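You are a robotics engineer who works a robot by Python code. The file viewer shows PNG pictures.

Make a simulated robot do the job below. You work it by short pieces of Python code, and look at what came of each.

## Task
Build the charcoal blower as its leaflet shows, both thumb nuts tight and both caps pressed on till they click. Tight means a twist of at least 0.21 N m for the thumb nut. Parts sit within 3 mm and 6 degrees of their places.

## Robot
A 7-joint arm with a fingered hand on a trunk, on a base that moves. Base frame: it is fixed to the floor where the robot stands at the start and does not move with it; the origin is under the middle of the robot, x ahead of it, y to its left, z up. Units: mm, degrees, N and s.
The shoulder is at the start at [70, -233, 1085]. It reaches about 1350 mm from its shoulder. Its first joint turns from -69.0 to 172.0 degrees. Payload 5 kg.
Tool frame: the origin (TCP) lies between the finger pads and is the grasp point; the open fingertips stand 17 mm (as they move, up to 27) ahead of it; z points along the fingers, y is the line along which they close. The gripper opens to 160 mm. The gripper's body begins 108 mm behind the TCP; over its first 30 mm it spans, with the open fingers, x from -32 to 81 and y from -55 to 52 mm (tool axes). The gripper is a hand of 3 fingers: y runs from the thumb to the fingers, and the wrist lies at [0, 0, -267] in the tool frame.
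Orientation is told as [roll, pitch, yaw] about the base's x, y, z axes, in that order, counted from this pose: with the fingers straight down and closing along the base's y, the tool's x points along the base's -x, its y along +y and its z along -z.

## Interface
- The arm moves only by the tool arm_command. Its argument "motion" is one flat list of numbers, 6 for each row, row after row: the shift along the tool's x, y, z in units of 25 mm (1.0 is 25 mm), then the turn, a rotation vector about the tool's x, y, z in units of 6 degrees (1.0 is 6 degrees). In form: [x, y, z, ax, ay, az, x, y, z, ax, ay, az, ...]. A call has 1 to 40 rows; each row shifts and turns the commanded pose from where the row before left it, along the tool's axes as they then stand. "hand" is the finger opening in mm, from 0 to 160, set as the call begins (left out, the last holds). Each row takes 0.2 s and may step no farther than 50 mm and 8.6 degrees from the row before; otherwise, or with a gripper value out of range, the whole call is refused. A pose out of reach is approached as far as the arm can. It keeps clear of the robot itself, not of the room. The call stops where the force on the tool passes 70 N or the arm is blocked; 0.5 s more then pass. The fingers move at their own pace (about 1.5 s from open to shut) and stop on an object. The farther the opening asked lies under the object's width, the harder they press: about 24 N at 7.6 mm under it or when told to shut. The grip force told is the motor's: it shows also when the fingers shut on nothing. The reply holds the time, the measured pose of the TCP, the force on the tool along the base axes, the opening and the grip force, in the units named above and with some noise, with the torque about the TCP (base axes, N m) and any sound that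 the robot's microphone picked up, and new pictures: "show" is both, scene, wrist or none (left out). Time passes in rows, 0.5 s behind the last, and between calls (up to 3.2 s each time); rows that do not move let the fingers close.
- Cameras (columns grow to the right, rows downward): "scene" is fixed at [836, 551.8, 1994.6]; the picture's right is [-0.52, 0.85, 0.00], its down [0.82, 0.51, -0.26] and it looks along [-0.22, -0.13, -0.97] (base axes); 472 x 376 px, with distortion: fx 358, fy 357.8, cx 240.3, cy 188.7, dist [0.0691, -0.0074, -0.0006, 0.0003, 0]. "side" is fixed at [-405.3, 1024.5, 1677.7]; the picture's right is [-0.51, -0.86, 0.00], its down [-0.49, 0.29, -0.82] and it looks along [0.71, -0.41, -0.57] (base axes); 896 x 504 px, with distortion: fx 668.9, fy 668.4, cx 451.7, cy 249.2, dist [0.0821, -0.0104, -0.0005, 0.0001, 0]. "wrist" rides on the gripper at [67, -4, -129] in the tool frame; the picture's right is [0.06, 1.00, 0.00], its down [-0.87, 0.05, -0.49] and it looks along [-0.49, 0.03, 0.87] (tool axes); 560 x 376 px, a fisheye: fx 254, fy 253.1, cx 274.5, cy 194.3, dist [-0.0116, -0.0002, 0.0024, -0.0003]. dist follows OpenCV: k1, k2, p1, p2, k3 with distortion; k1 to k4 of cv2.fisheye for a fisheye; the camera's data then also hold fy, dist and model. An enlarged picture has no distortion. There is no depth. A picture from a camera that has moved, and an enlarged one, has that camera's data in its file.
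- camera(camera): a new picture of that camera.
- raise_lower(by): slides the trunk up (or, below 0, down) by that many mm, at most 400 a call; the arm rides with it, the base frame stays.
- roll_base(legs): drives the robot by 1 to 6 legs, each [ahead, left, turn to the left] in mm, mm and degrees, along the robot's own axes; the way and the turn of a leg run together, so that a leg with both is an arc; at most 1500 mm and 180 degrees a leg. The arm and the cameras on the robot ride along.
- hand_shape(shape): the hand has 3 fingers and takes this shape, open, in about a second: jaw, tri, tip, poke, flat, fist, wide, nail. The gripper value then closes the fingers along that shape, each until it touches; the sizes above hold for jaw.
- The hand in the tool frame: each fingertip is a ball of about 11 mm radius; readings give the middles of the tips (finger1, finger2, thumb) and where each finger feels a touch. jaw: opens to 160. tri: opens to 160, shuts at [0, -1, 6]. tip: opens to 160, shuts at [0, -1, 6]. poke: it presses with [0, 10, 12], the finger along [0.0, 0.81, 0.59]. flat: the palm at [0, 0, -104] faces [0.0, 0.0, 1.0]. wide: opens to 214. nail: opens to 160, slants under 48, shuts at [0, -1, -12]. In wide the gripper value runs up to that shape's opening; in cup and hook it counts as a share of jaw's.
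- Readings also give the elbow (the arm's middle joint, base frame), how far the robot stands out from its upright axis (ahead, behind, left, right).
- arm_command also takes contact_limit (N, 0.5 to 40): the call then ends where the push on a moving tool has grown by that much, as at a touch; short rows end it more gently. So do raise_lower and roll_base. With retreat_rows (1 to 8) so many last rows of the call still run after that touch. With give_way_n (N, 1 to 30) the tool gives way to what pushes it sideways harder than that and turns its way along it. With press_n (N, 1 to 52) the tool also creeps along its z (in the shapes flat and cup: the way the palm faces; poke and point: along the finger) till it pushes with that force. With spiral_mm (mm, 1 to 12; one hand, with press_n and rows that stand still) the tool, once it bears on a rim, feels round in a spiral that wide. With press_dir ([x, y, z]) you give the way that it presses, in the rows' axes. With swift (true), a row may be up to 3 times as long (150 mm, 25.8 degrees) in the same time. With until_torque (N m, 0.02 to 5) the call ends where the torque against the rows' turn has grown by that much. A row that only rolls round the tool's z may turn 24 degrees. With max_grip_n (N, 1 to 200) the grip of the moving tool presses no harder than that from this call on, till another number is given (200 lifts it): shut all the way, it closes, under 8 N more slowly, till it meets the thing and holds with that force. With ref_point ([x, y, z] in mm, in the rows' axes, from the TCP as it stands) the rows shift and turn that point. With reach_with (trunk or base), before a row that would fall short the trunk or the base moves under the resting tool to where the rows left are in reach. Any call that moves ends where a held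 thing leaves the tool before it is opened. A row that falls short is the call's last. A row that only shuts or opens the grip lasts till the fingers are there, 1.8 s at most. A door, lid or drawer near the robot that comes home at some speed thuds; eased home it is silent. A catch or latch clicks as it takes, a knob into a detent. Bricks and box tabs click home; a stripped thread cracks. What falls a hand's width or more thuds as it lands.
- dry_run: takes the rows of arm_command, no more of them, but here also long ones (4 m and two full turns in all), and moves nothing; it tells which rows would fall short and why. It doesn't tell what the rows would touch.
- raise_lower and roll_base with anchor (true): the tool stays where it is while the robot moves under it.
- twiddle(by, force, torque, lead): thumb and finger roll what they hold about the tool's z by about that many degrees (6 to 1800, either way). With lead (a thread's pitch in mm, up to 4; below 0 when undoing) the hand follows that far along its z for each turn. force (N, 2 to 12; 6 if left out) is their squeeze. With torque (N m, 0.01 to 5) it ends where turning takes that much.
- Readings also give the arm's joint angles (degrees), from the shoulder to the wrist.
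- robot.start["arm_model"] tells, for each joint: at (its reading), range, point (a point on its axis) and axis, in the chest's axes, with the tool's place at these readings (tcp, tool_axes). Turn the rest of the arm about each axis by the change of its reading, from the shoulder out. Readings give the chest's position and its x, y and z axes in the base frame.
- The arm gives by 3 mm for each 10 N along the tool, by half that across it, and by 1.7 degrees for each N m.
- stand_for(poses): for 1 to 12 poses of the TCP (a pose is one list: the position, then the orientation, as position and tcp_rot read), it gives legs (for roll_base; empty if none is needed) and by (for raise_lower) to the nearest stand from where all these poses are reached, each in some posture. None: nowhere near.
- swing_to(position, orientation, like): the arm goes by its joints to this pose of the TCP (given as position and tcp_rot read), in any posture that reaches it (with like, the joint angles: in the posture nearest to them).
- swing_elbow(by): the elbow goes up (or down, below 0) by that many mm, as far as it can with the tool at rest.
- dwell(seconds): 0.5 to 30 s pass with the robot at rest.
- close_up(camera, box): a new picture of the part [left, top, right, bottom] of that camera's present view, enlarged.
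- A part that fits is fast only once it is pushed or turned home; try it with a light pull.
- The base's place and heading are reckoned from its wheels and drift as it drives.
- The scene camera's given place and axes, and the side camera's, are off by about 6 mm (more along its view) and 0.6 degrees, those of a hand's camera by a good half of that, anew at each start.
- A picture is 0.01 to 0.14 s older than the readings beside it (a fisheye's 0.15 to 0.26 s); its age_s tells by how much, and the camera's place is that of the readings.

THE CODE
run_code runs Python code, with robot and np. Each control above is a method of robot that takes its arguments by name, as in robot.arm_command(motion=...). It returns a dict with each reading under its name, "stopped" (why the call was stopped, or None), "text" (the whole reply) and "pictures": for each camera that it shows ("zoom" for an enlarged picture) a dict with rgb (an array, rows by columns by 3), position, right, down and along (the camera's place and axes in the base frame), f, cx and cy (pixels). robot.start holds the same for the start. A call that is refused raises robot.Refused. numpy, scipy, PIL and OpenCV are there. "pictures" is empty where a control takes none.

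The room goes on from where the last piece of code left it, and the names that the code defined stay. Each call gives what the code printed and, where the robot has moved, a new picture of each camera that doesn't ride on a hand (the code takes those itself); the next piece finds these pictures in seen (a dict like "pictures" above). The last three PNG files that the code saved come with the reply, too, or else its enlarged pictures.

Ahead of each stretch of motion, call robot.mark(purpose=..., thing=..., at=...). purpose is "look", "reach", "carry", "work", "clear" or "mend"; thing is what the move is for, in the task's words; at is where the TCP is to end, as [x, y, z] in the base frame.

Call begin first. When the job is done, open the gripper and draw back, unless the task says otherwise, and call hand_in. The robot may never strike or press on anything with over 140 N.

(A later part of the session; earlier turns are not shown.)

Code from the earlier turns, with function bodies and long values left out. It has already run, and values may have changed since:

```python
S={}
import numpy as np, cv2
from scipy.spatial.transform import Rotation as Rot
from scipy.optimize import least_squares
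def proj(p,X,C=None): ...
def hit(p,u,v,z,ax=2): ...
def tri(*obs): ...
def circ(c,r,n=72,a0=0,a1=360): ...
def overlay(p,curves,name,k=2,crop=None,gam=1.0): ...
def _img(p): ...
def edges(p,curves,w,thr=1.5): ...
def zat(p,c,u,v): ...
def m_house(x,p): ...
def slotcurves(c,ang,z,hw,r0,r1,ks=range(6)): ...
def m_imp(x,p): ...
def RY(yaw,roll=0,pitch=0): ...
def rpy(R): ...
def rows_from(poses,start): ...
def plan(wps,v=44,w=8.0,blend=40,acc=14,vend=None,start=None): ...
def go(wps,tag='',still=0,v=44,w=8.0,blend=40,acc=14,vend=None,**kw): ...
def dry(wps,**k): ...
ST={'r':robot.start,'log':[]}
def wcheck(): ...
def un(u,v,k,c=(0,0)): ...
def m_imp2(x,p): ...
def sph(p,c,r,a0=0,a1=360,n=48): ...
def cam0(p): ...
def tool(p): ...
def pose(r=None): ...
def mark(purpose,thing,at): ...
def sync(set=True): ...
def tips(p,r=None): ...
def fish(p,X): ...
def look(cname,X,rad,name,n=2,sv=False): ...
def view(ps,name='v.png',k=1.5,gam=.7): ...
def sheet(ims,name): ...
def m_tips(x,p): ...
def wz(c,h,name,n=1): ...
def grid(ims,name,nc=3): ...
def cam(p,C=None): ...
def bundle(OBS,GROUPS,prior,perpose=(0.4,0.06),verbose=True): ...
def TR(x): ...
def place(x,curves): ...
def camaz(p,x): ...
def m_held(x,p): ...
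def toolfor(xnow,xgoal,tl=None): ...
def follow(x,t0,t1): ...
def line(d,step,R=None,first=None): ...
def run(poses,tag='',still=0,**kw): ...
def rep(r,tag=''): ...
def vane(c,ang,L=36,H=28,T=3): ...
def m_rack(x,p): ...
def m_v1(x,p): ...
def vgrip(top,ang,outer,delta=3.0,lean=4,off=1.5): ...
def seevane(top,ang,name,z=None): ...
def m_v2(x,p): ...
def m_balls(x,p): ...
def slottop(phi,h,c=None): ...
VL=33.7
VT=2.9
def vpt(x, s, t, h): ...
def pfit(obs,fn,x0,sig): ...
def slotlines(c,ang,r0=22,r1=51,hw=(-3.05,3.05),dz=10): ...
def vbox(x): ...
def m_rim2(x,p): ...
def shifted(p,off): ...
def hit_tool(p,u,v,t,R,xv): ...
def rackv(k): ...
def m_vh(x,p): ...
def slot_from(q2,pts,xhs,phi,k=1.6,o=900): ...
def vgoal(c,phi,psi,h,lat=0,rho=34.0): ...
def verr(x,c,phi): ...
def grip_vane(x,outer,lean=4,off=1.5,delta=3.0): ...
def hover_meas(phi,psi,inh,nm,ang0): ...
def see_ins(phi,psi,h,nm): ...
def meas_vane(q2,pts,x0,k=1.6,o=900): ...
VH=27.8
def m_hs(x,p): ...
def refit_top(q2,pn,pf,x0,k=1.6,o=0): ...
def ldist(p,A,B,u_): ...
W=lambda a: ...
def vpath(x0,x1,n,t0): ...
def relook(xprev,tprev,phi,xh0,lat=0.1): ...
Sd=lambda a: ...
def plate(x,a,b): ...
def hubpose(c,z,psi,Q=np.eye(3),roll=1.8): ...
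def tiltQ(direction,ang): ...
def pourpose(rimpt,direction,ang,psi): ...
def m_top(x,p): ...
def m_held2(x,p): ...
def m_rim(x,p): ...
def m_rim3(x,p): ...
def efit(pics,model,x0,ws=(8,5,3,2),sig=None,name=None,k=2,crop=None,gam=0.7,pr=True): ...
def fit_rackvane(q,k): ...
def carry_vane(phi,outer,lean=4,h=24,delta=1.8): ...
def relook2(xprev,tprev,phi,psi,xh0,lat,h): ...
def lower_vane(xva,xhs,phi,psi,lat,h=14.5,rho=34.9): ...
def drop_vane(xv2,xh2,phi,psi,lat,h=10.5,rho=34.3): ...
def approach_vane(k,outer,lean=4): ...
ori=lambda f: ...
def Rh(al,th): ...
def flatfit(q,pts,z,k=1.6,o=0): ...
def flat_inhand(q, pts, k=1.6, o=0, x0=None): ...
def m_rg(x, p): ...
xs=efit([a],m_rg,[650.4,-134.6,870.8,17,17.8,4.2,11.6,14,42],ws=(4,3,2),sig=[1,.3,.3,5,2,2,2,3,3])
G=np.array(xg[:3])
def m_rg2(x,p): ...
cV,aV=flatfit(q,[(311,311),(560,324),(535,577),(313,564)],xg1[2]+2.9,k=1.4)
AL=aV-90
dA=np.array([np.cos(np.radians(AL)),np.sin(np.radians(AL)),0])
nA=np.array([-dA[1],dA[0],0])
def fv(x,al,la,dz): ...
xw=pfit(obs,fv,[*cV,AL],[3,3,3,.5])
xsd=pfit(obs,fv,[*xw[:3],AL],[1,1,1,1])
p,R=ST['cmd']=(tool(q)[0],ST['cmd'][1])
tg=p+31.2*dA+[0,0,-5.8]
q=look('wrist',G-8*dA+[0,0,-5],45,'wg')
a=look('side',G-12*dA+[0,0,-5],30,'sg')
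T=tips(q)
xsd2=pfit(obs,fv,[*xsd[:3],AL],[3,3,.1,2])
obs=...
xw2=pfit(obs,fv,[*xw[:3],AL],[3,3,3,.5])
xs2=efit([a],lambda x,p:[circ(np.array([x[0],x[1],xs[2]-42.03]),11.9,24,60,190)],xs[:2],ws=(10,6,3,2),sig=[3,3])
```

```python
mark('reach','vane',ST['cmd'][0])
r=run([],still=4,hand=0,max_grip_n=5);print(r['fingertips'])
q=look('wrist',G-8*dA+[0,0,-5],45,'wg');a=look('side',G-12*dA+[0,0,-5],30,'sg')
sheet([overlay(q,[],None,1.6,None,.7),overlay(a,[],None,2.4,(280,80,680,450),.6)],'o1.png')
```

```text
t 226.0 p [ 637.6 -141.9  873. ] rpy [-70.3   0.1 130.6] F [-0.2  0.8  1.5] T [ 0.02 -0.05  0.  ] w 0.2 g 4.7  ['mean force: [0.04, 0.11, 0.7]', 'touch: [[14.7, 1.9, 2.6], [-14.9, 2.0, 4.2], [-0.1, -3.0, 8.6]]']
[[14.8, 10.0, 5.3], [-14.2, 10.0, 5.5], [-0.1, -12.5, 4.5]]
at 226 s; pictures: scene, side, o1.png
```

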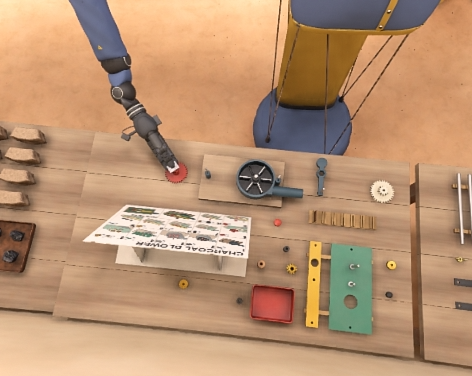

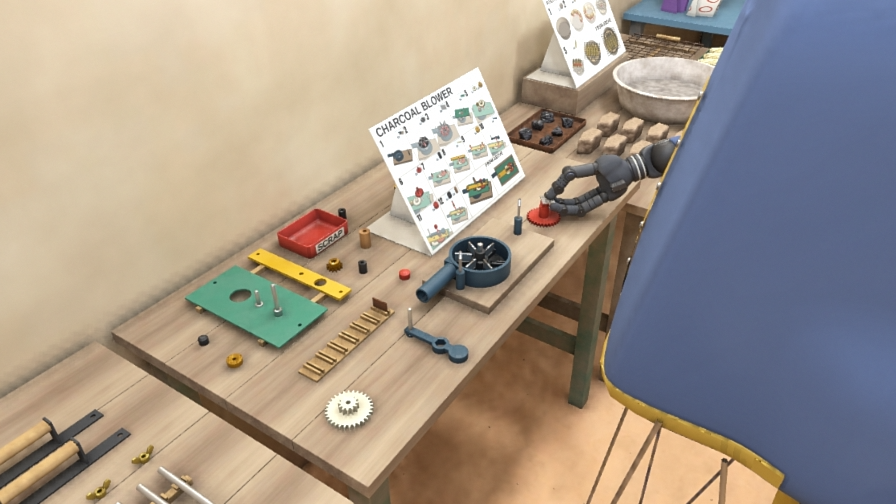

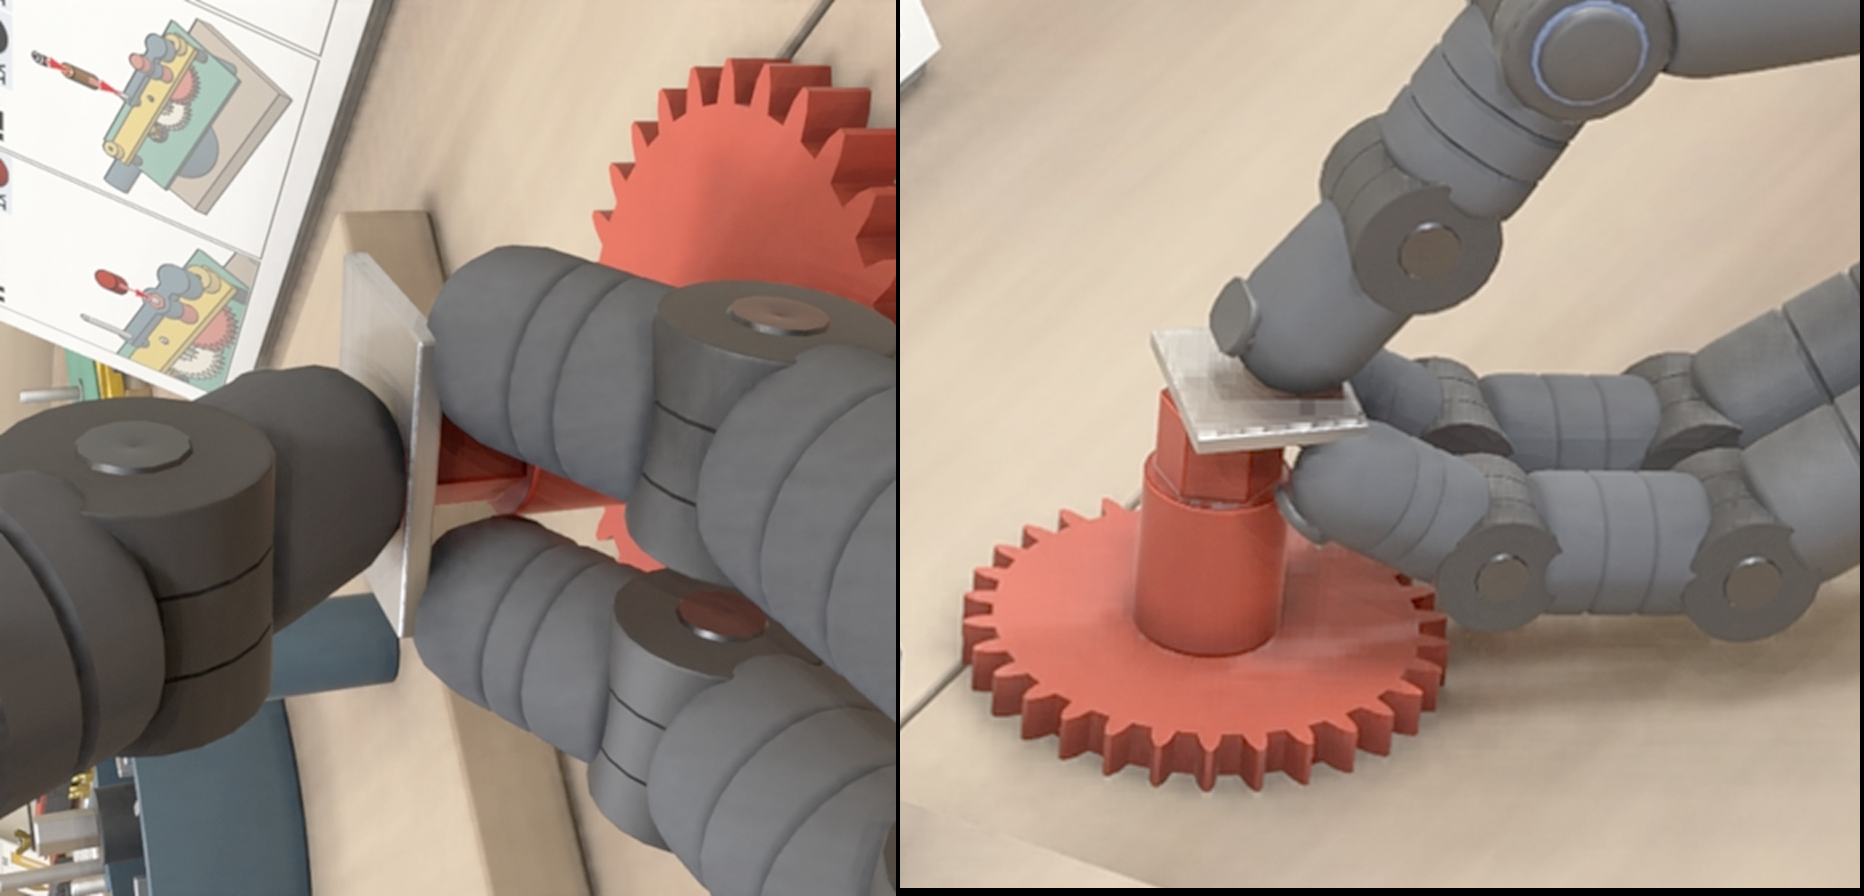

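```python
p,R=ST['cmd']
mark('carry','vane',p+[0,0,26]-5*dA)
r=run([(p+[0,0,z]-b*dA,R) for z,b in((2,0),(4.5,0),(7.5,.3),(11,1),(16,2),(21,3.5),(26,5))],still=1,max_grip_n=6);sync()
t,R=ST['true']
q=look('wrist',t+R@[0,0,15],35,'wg');a=look('side',t+R@[0,0,10],30,'sg')
sheet([overlay(q,[],None,1.6,None,.7),overlay(a,[],None,2.4,(280,80,680,450),.6)],'o1.png')
```

```text
t 227.8 p [ 634.8 -146.1  898.8] rpy [-70.1   0.2 130.5] F [ 0.9 -0.3  0. ] T [-0.02  0.01  0.01] w 0.2 g 5.4  ['touch: [[15.2, 1.3, 4.2], [-15.7, 1.0, 4.5], [0.2, -2.0, 6.3]]']
true [ 634.7 -147.3  898.8] [-70.19   0.18 130.43] -cmd [ 0.7  0.4 -0.3] -read [-0.  -1.2  0. ]
at 228 s; pictures: scene, side, o1.png
```

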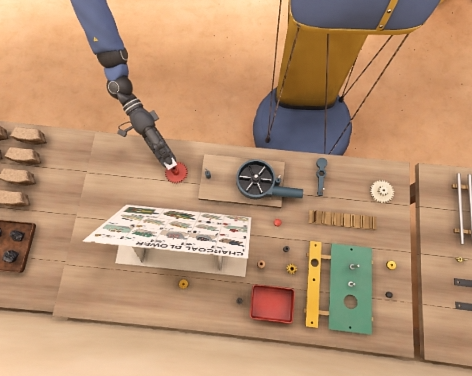

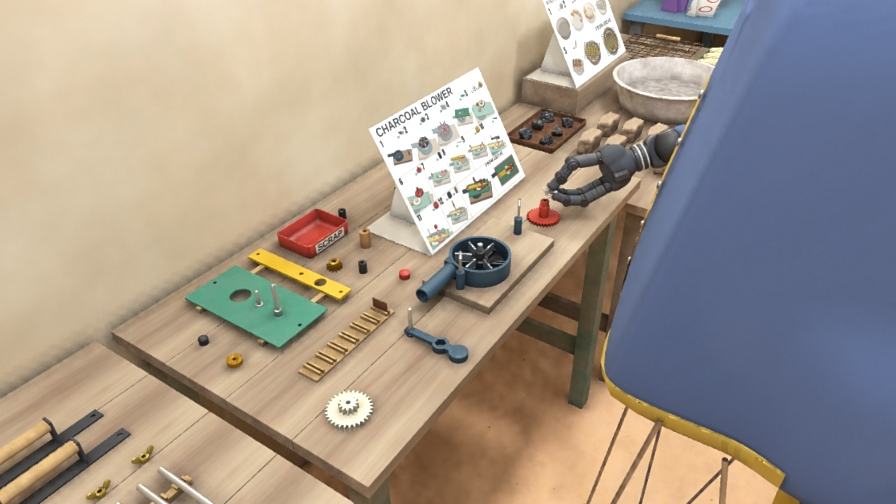

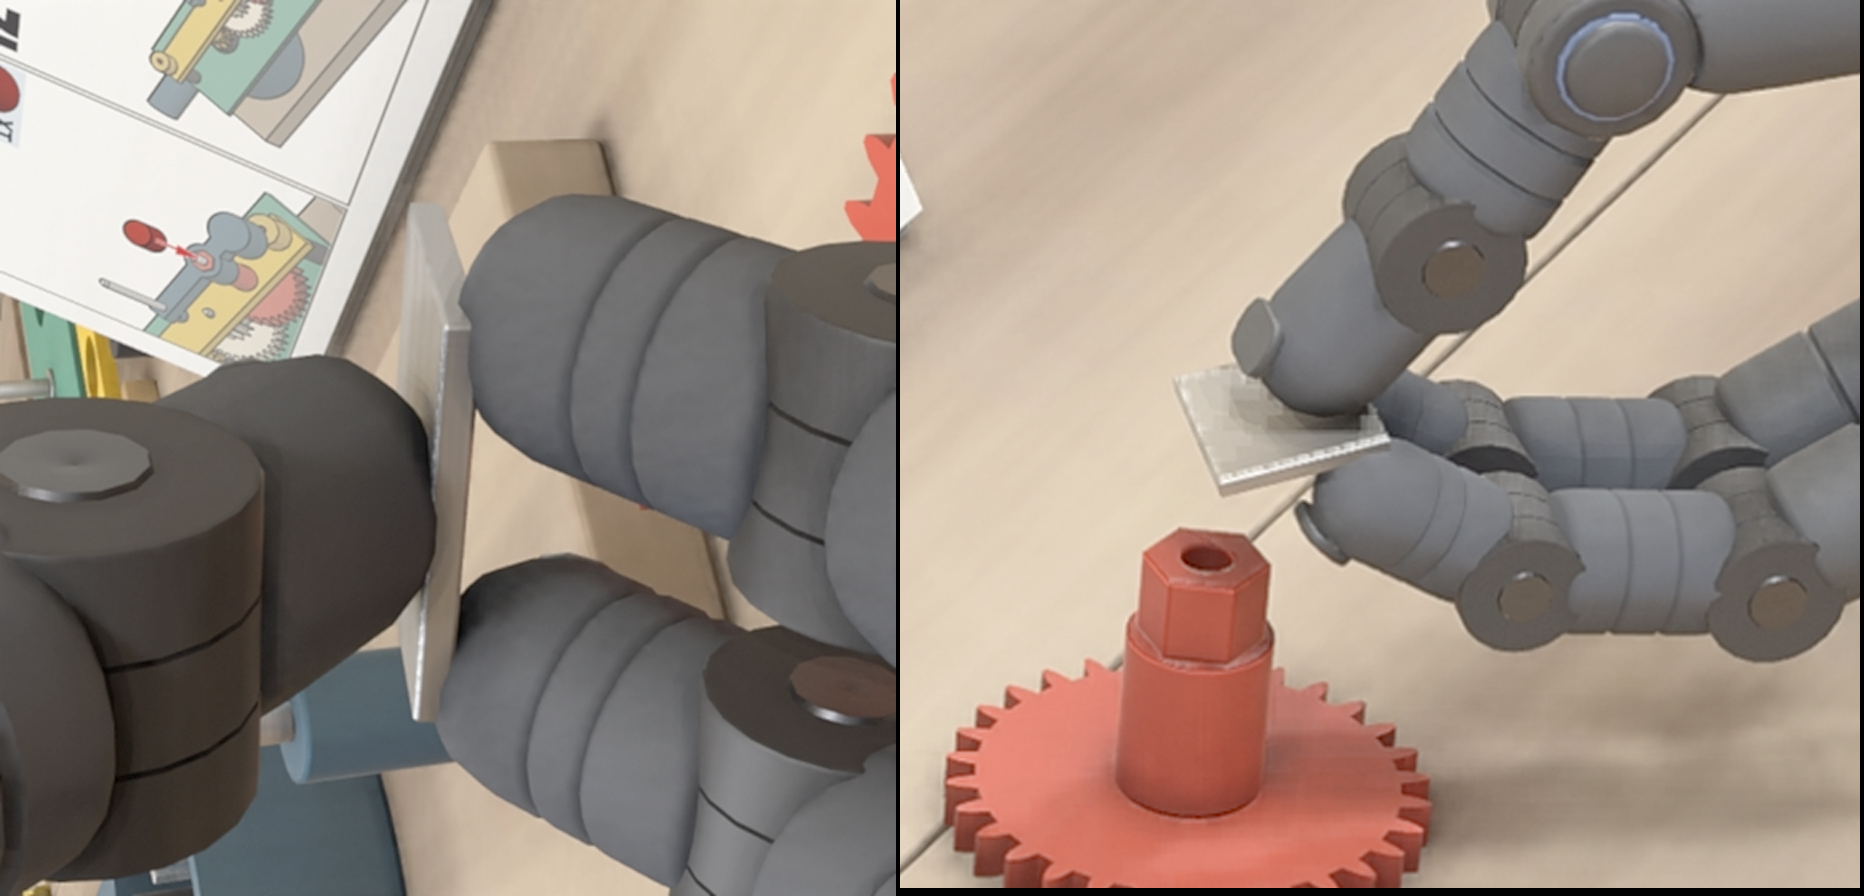

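```python
def vt(x,sx,sy,dz):
    Q=Rot.from_euler('xyz',x[3:6],degrees=True).as_matrix();return np.array(x[:3])+Q@[sx*VL/2,sy*VT/2,dz]
def vane_in_tool(q,pts,x0=[0,-1,4,8,0,0],k=1.6,o=0,extra=None):
    t,R=tool(q)
    def f(x): 
        e=[proj(q,(t+R@vt(x,*kk))[None])[0]-un(a_[0]-o,a_[1],k) for kk,a_ in pts]
        return np.r_[np.concatenate(e)*.6,(x-np.array(x0))/[3,3,1.2,10,2,5]]
    s=least_squares(f,x0);print(s.x.round(2),s.fun.round(1));return s.x
XT=vane_in_tool(q,[((1,-1,0),(441,326)),((1,1,0),(471,324)),((1,-1,VH),(411,204)),((1,1,VH),(441,203)),((-1,-1,0),(412,719)),((-1,1,0),(438,717))])
t,R=tool(q)
bx=lambda x:[np.array([t+R@vt(x,*k_) for k_ in L]) for L in ([(1,-1,0),(1,1,0),(-1,1,0),(-1,-1,0),(1,-1,0)],[(1,-1,0),(1,-1,VH),(-1,-1,VH),(-1,-1,0)],[(1,1,0),(1,1,VH),(1,-1,VH)])]
sheet([overlay(q,bx(XT),None,1.6,None,.7),overlay(a,[c_+(xsd-xw)[:3] for c_ in bx(XT)],None,2.4,(280,80,680,450),.6)],'o1.png')
```

```text
[-0.59 -0.61  3.14  6.42  0.33  0.97] [-1.8 -0.5  1.8  0.8 -0.8 -0.2  0.7  0.7 -1.7 -0.9  1.9  0.  -0.2  0.1 -0.7 -0.2  0.2  0.2]
at 228 s; pictures: o1.png
```

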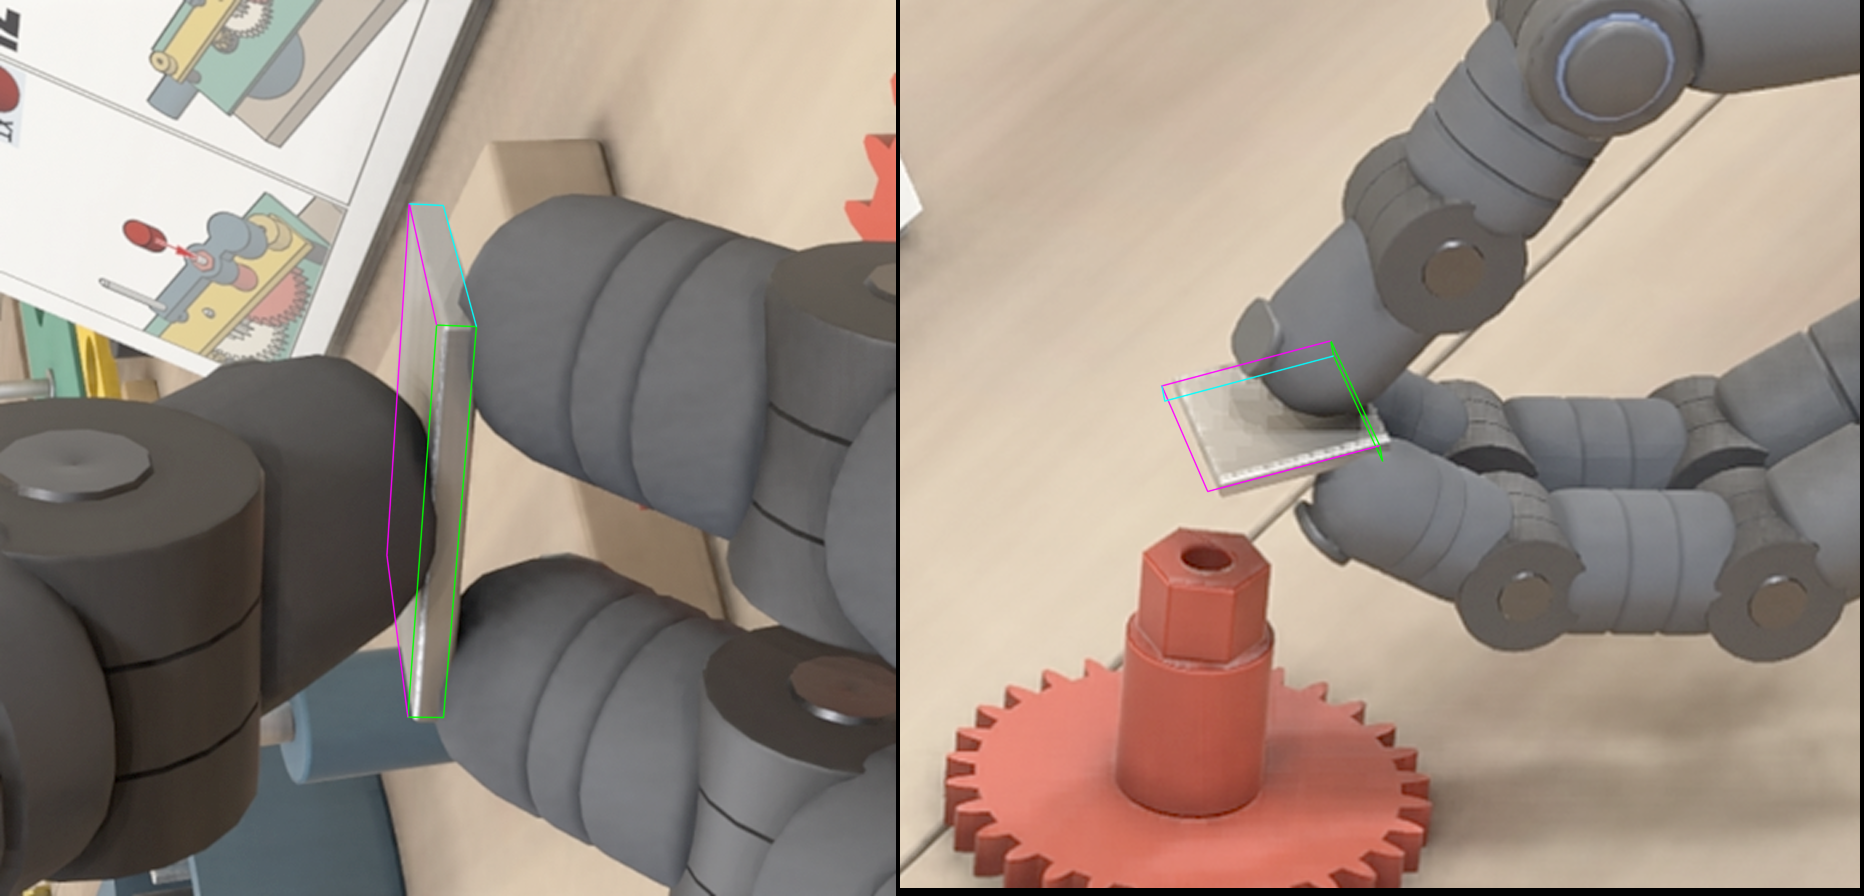

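```python
XT=np.array([-0.6,-0.6,3.4,6.4,0.3,1.0])
def tool_for_vane(XT,top,ang):
    Q=Rot.from_euler('xyz',XT[3:6],degrees=True).as_matrix();Rr=RY(ang)@Q.T
    return np.array(top,float)-Rr@XT[:3],Rr
hov=tool_for_vane(XT,rackv(1)+[0,0,20],0);p,R=ST['cmd']
mark('carry','vane',hov[0])
wp=[(p+[0,0,30]-5*dA,Rh(AL,32)),(np.array([605,-120,985.]),Rh(AL-10,80)),(np.array([595,120,990.]),RY(65)),(np.array([700,350,975.]),RY(15)),(hov[0]+[0,0,50],hov[1]),hov]
ps=plan(wp,blend=[20,50,70,60,25],acc=9,v=40,w=7)
print(len(ps),robot.dry_run(motion=rows_from(ps[:40],ST['cmd']))['text'][:200])
r=run(ps,still=2);sync()
t,R=ST['true'];print(r['joint angles'])
q=look('wrist',rackv(1)+[0,0,2],36,'wr')
sheet([overlay(q,[],None,1.6,None,.6),overlay(q,bx(XT),None,1.6,None,.6)],'o1.png')
```

```text
33 every row is in reach
fingertips at the last pose, as now bent (base frame): [[486.0, 699.0, 873.0], [513.0, 713.0, 873.0], [509.0, 686.0, 872.0]]
 t 235.3 p [757.1 414.8 877.7] rpy [ 6.4 -0.3  1.4] F [-1.   0.3 -0.2] T [-0.01 -0.02 -0.01] w 0.2 g 5.9  ['mean force: [-0.23, 0.16, -0.59]', 'touch: [[15.6, 2.2, 5.8], [-14.8, 0.8, 4.7], [0.0, -2.0, 5.4]]']
true [757.2 413.6 878.9] [ 6.47 -0.27  1.2 ] -cmd [0.2 0.7 1.7] -read [ 0.1 -1.3  1.2]
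[88.5, 25.0, -109.9, 108.8, -64.5, -7.6, 83.6]
at 235 s; pictures: scene, side, o1.png
```

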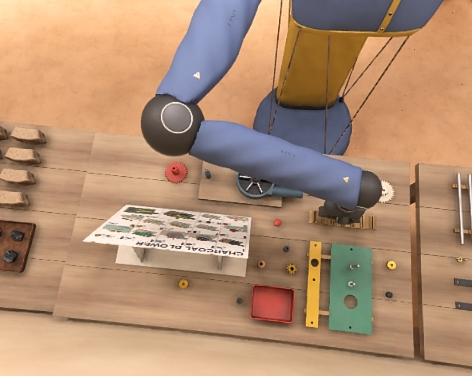

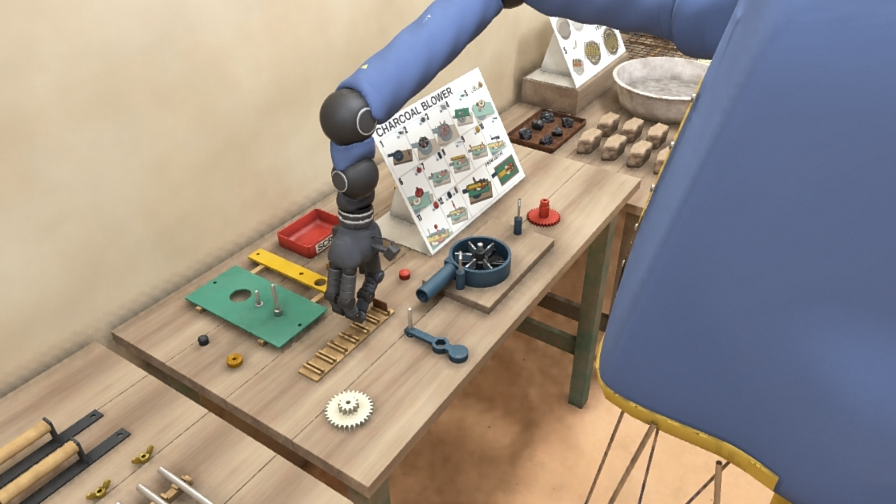

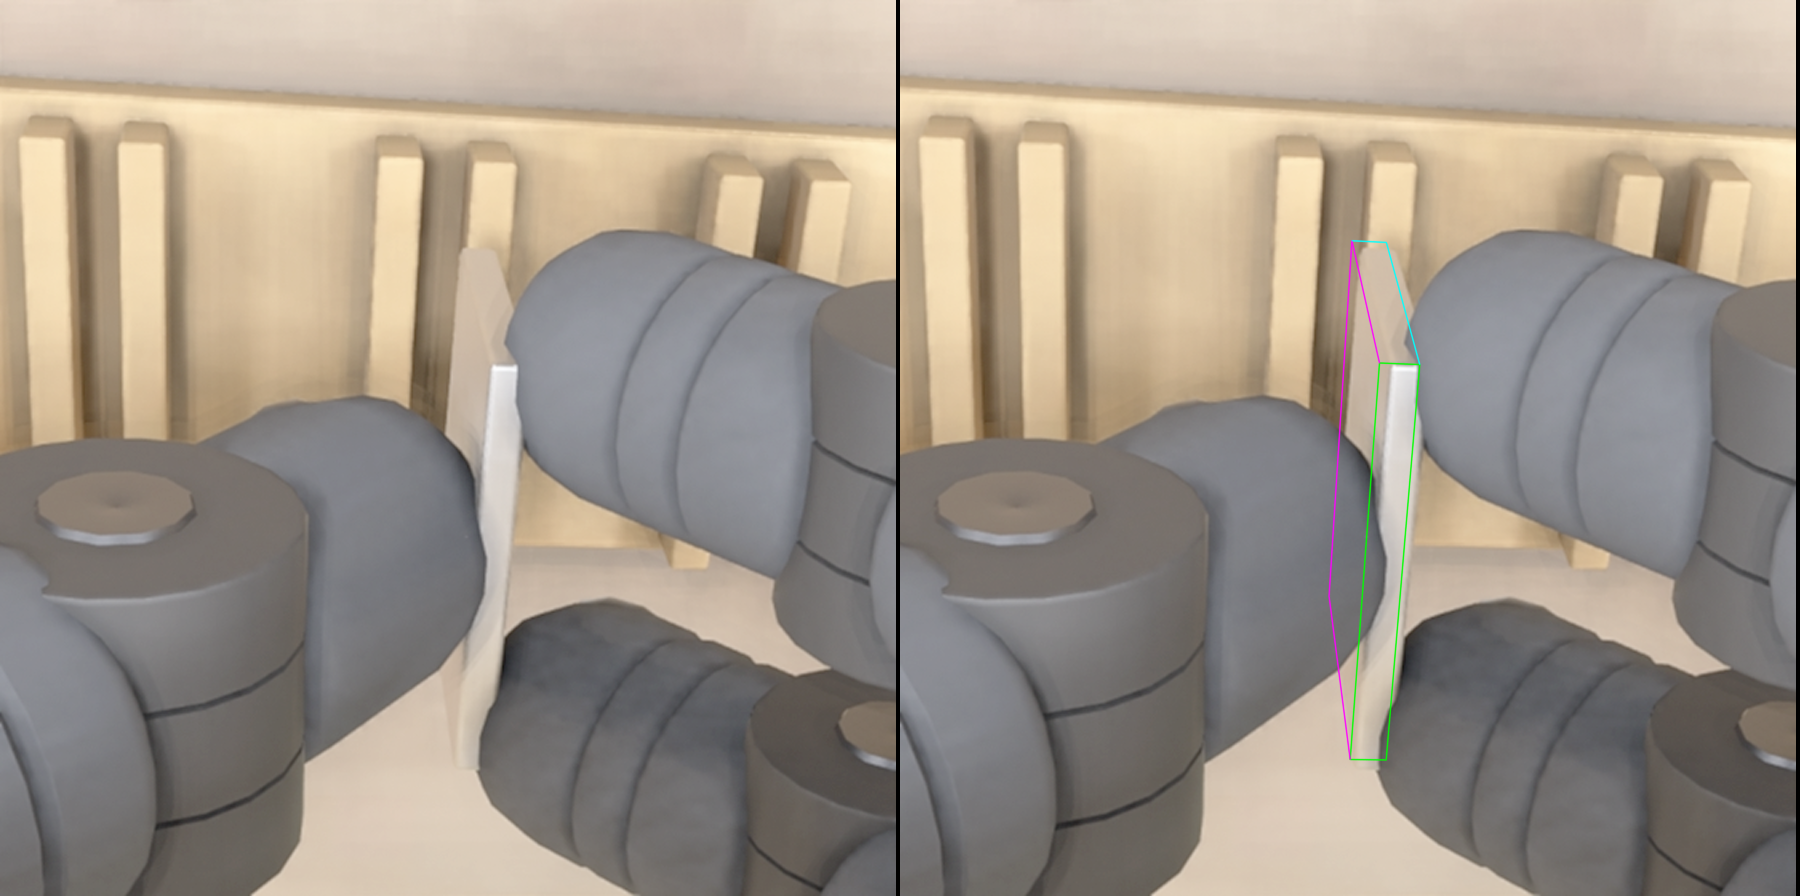

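```python
qz=look('wrist',t+R@vt(XT,1,0,12),12,'wz',n=3)
c5=S['h5'];print([k for k in S.keys()])
az=look('side',t+R@vt(XT,0,0,14),20,'sz',n=3)
sheet([overlay(qz,[],None,1.6,None,1.2),overlay(az,[],None,2,(230,30,670,480),.8)],'o1.png')
print(qz['f'],np.linalg.norm(cam(qz)[0]-(t+R@vt(XT,1,0,0))),np.linalg.norm(cam(qz)[0]-(t+R@vt(XT,1,0,VH))))
```

```text
['s_house', 's_imp', 's_rack', 's_deck', 's_small', 's_crank', 'c_house', 'c_imp', 'c_rack', 'c_deck', 'c_small', 's_gear', 's_hand', 'c_hand', 'c_nut2', 'c_leaf', 'p0', 'w0_a', 'w0_b', 'w1_imp', 'w1_red', 's1_hand', 'w2_imp', 'w2_red', 'w2_tips', 'w3', 's3', 'w4', 's4', 'w5', 's5', 'w5b', 'w5c', 'w5d', 'w5_bd', 'w5_red', 'w5_sB', 'w5_cr', 'w5_cp', 'w5_be', 'w6', 's6', 'w7', 'w8', 'w9', 's9', 'w10', 's10', 'c10', 'w11', 's11', 'w12', 's12', 'w13', 'w13b', 's13', 'w14', 'w14b', 's14', 'w15', 'w15b', 's15', 'w16', 's16', 'wv4', 'w17', 'w17b', 'wl', 'wlb', 'sd', 'wd', 'wv3', 'w18', 'w18b', 'w18x', 'w18xb', 'wm', 'wmb', 'sm', 'cm', 'wm2', 'sm2', 'wm2a', 'wn', 'wn2', 'sn2', 'cn2', 'wf', 'sf', 'fall33', 'fall27', 'wo', 'wp', 'sp', 'sq', 'wq', 'w5r', 's5r', 'w6r', 'w7r', 'wv2', 'w19', 'w19b', 'wv1', 'w20', 'w20b', 'wv0', 'h5', 'h5b', 'sr', 's_flat', 'c_flat', 's_gear2', 'c_gear2', 'wg', 'sg', 'wr', 'wz']
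1444.6 141.25518933160885 167.35091829307274
at 235 s; pictures: o1.png
```

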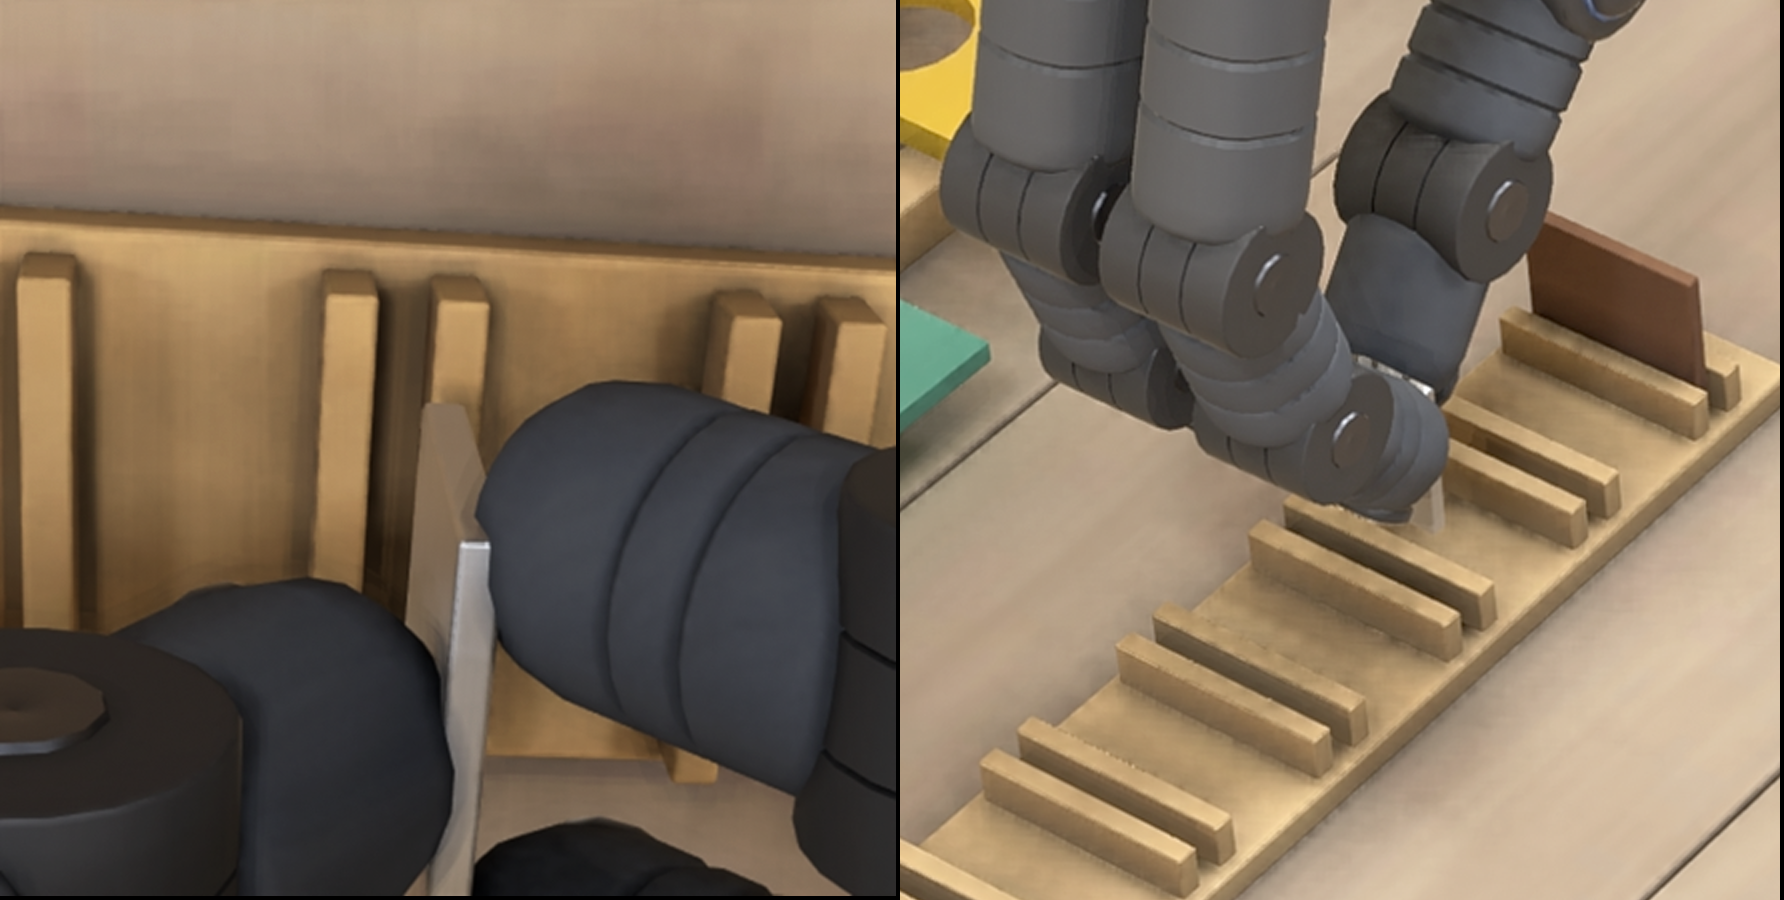

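```python
XT=vane_in_tool(q,[((1,-1,0),(491,366)),((1,-1,VH),(460,249)),((1,1,VH),(495,249)),((-1,-1,0),(457,767))],x0=[-0.8,0,3.4,6.4,0.3,1])
ZR=833.8
pl=[hit(q,*un(u,v,1.6),ZR) for u,v in [(423,155),(411,400),(470,160),(466,240),(168,139),(166,430),(73,136),(80,430),(120,138),(125,430),(762,176),(803,180)]]
print(np.round(pl,1))
top=t+R@XT[:3];Q=R@Rot.from_euler('xyz',XT[3:6],degrees=True).as_matrix()
print('bottom ends',[(top+Q@[s*VL/2,0,VH]).round(1) for s in(1,-1)])
```

```text
[-0.75  0.15  2.88  6.56 -0.56  1.39] [-0.   0.2  0.1 -0.3 -0.1  0.4  0.1 -0.3  0.   0.1 -0.4  0.  -0.4  0.1]
[[737.6 410.2 833.8]
 [760.9 410.4 833.8]
 [737.8 414.4 833.8]
 [745.2 414.5 833.8]
 [737.5 387.8 833.8]
 [765.  387.5 833.8]
 [737.7 379.7 833.8]
 [765.3 379.6 833.8]
 [737.7 383.7 833.8]
 [765.1 383.7 833.8]
 [737.8 441.1 833.8]
 [737.9 445.  833.8]]
bottom ends [array([741.4, 414.1, 848.1]), array([775.1, 414. , 848.4])]
at 235 s; pictures: none, as the robot has not moved
```

```python
ST['cmd']=(t,R)
g=tool_for_vane(XT,[757.9,412.4,836.0+VH],0)
mark('carry','vane',g[0])
r=run([(g[0]+[0,0,8],g[1]),(g[0]+[0,0,4],g[1]),(g[0]+[0,0,1],g[1]),g],still=2)
q=look('wrist',rackv(1)+[0,0,-8],36,'wr');t,R=tool(q)
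rails=[np.array([[737.7,v,ZR],[777.7,v,ZR]]) for v in(410.3,414.45)]
sheet([overlay(q,[],None,1.6,None,.6),overlay(q,bx(XT)+rails,None,1.6,None,.6)],'o1.png')
top=t+R@XT[:3];Q=R@Rot.from_euler('xyz',XT[3:6],degrees=True).as_matrix()
print('bottom ends',[(top+Q@[s*VL/2,0,VH]).round(1) for s in(1,-1)])
```

```text
t 236.6 p [755.8 413.3 866.2] rpy [6.4 0.3 1.3] F [-0.1 -0.2 -0.2] T [-0.04 -0.01  0.  ] w 0.2 g 5.7  ['mean force: [-0.16, 0.06, -0.06]', 'touch: [[14.6, 2.1, 6.4], [-15.3, 1.3, 4.7], [-0.5, -2.1, 6.6]]']
bottom ends [array([739.5, 411.1, 835.4]), array([773.2, 411. , 835.4])]
at 237 s; pictures: scene, side, o1.png
```

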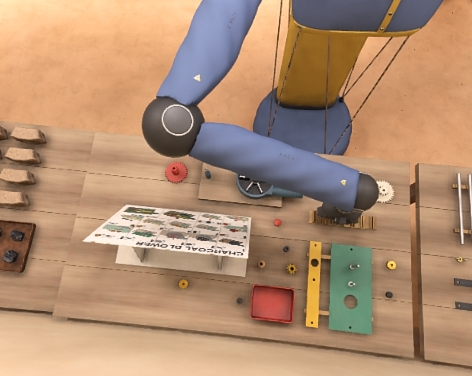

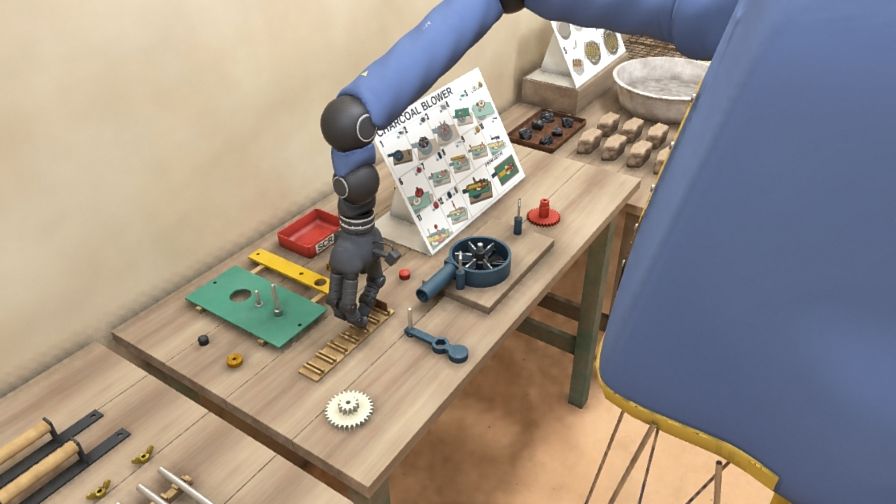

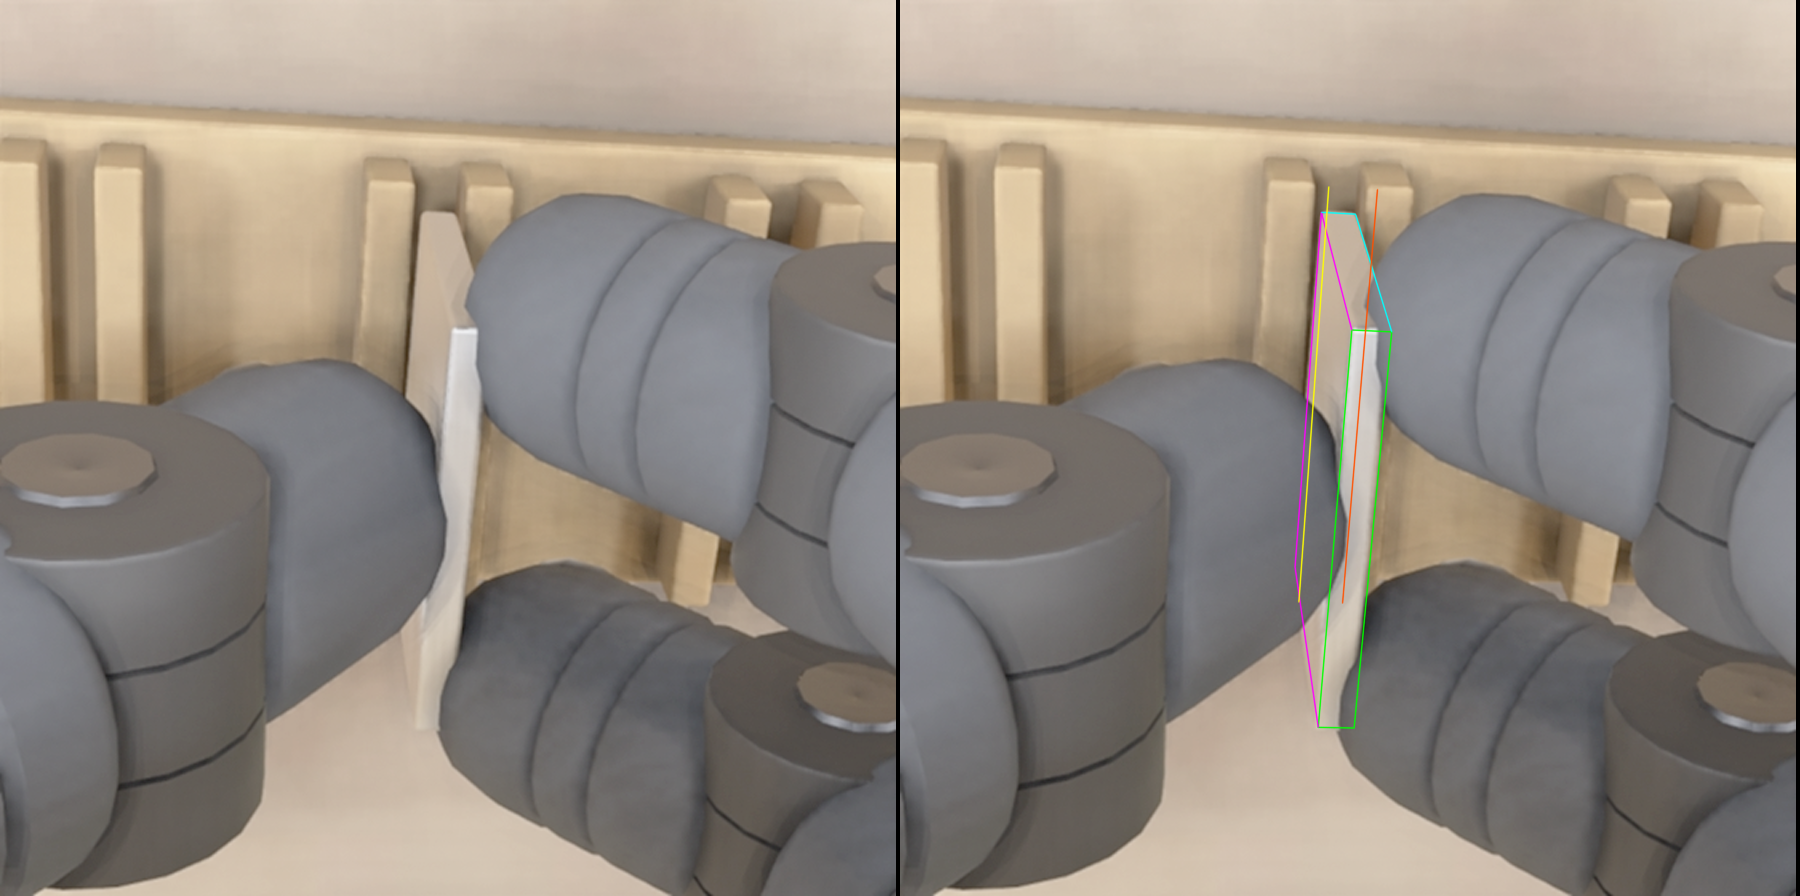

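```python
mark('carry','vane',ST['cmd'][0]-[0,0,9])
z0=pose()[0][2]
r=run(line([0,0,-9],1.5),contact_limit=2.5,still=1);dz=z0-pose()[0][2];print('down',dz)
if dz>6.5:
    mark('mend','vane',ST['cmd'][0])
    r=run([],still=1,hand=8)
    g=vgrip([757.9,412.4,853.5],0,1,2.0,4);p,R=ST['cmd']
    r=run([((p+g[0])/2+[0,0,1],Rot.from_matrix([R,g[1]]).mean().as_matrix()),(g[0]+[0,0,2.5],g[1])],still=2);sync()
    q=look('wrist',rackv(1)+[0,0,0],34,'wv1');x=fit_rackvane(q,1)
    sheet([overlay(q,m_v2(x,q),None,1.6,None,.6)],'o1.png')
```

```text
t 238.2 p [756.2 412.  856.9] rpy [6.4 0.3 1.3] F [ 0.2 -0.2 -0.5] T [ 0.   -0.01  0.  ] w 0.2 g 5.9  ['touch: [[13.8, 1.3, 6.2], [-14.7, 0.7, 4.4], [-0.5, -2.8, 6.1]]']
down 9.300000000000068
 t 239.2 p [756.2 412.  857.1] rpy [6.4 0.3 1.3] F [-0.4 -0.3 -0.1] T [-0.   -0.03  0.01] w 6.3 g 0.0  ['mean force: [0.09, -0.07, -0.14]']
 t 240.2 p [758.5 415.1 862.9] rpy [ 2.8  3.7 -0.2] F [ 0.9  0.1 -0.8] T [-0.03 -0.01  0.02] w 6.2 g 0.1  ['mean force: [-0.04, -0.27, -0.02]']
true [759.  412.7 861.8] [ 2.7   3.68 -0.09] -cmd [-0.5 -0.7 -1.9] -read [ 0.6 -2.4 -1.1]
vane [756.54 410.99 853.19   0.06] 65.9
at 240 s; pictures: scene, side, o1.png
```

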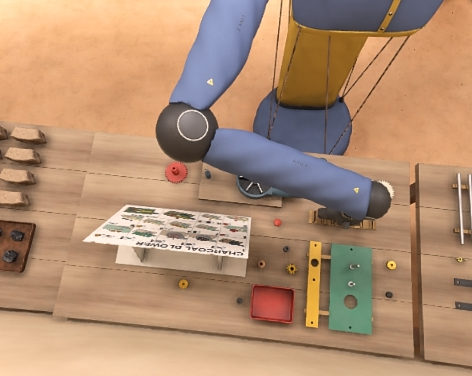

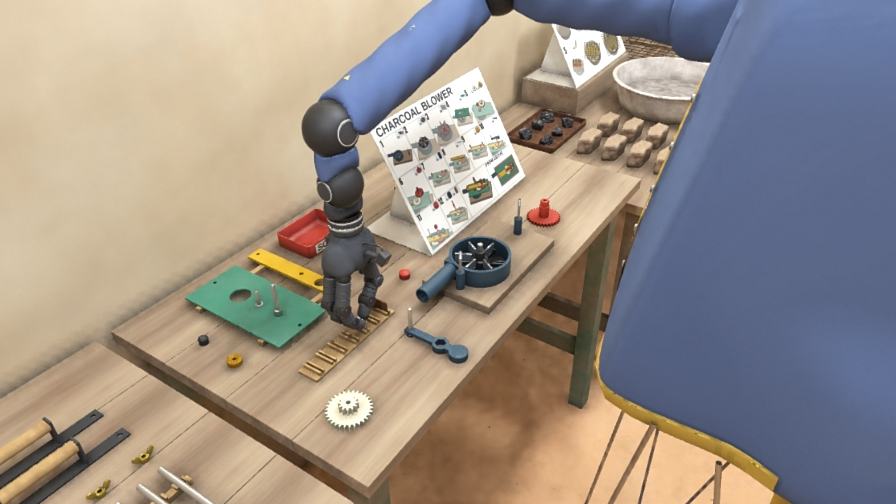

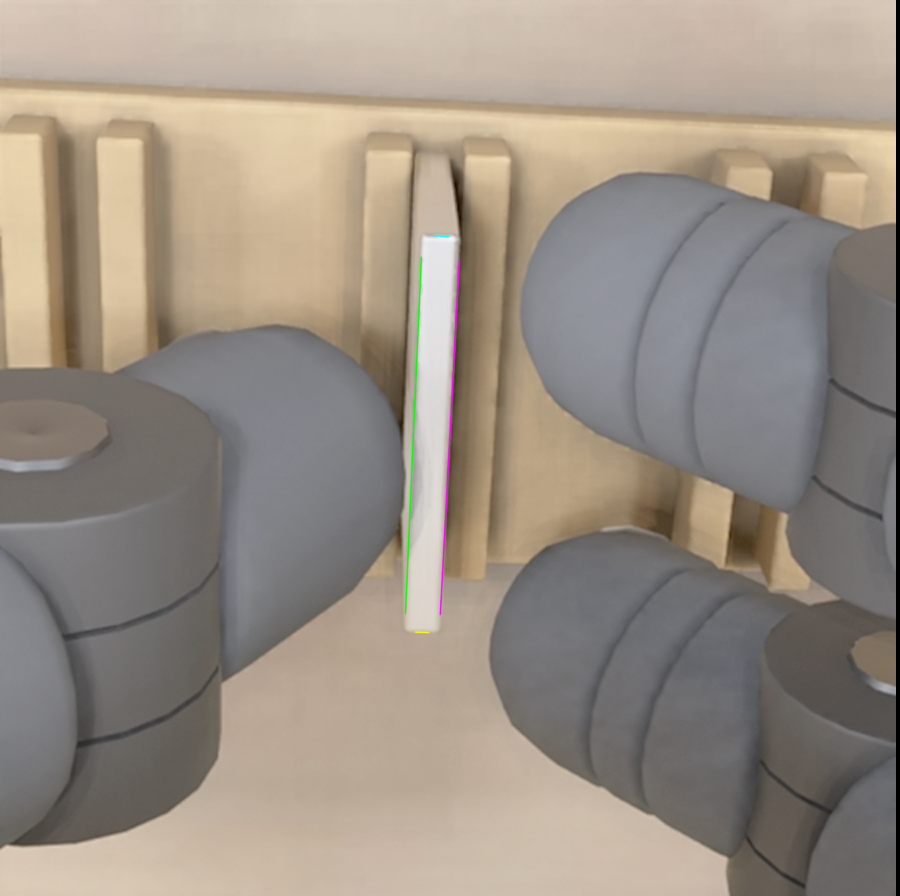

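```python
t,R=tool(q);ST['cmd']=(t,ST['cmd'][1]);print('now in tool',((x[:3]-t)@R).round(1))
g=vgrip(x[:3],x[3],1,1.1,4,1.3);g=(g[0]+[0,-0.7,0],g[1]);print((g[0]-t).round(1))
mark('reach','vane',g[0])
r=run([g])
r=run([],still=3,hand=0,max_grip_n=6);T_=np.array(r['touch']);print(T_)
assert len(T_)==3 and T_[:,2].mean()<7.9
phi=208.7
psi=carry_vane(phi,+1,delta=1.0)
print(ST['r'].get('touch'))
q,q2,xhs,xva=hover_meas(phi,psi,np.array([0.8,-0.6,6.8]),'h6',28.4)
```

```text
now in tool [ 1.9 -2.1  8.7]
[-1.1 -1.4 -1.9]
 t 240.6 p [757.6 413.4 859.1] rpy [ 2.1  4.3 -0. ] F [0.8 0.7 0.7] T [ 0.02 -0.04  0.01] w 6.2 g 0.1  []
 t 241.8 p [757.8 413.5 859.3] rpy [ 2.2  4.2 -0.1] F [0.2 0.4 0.2] T [-0.02 -0.02  0.  ] w 0.0 g 5.8  ['mean force: [-0.09, 0.16, 0.15]', 'touch: [[15.0, 1.6, 6.9], [-15.4, 0.7, 5.6], [0.9, -1.9, 5.5]]']
[[ 15.    1.6   6.9]
 [-15.4   0.7   5.6]
 [  0.9  -1.9   5.5]]
 t 245.8 p [629.7 128.3 909.7] rpy [ 2.4  4.4 28.8] F [-0.8 -0.4  0.3] T [-0.02 -0.04  0.01] w 0.0 g 6.2  ['mean force: [0.33, 0.25, -0.6]', 'touch: [[15.6, 1.9, 7.3], [-15.8, 0.8, 6.6], [0.1, -0.5, 6.0]]']
true [630.2 128.2 909. ] [ 2.46  4.39 28.83] -cmd [-0.7  0.3  1.3] -read [ 0.5 -0.1 -0.7]
[[15.6, 1.9, 7.3], [-15.8, 0.8, 6.6], [0.1, -0.5, 6.0]]
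fit [659.75 143.53 848.27  27.85] n 163 med 0.27 inl 0.79
at 246 s; pictures: scene, side, v.png
```

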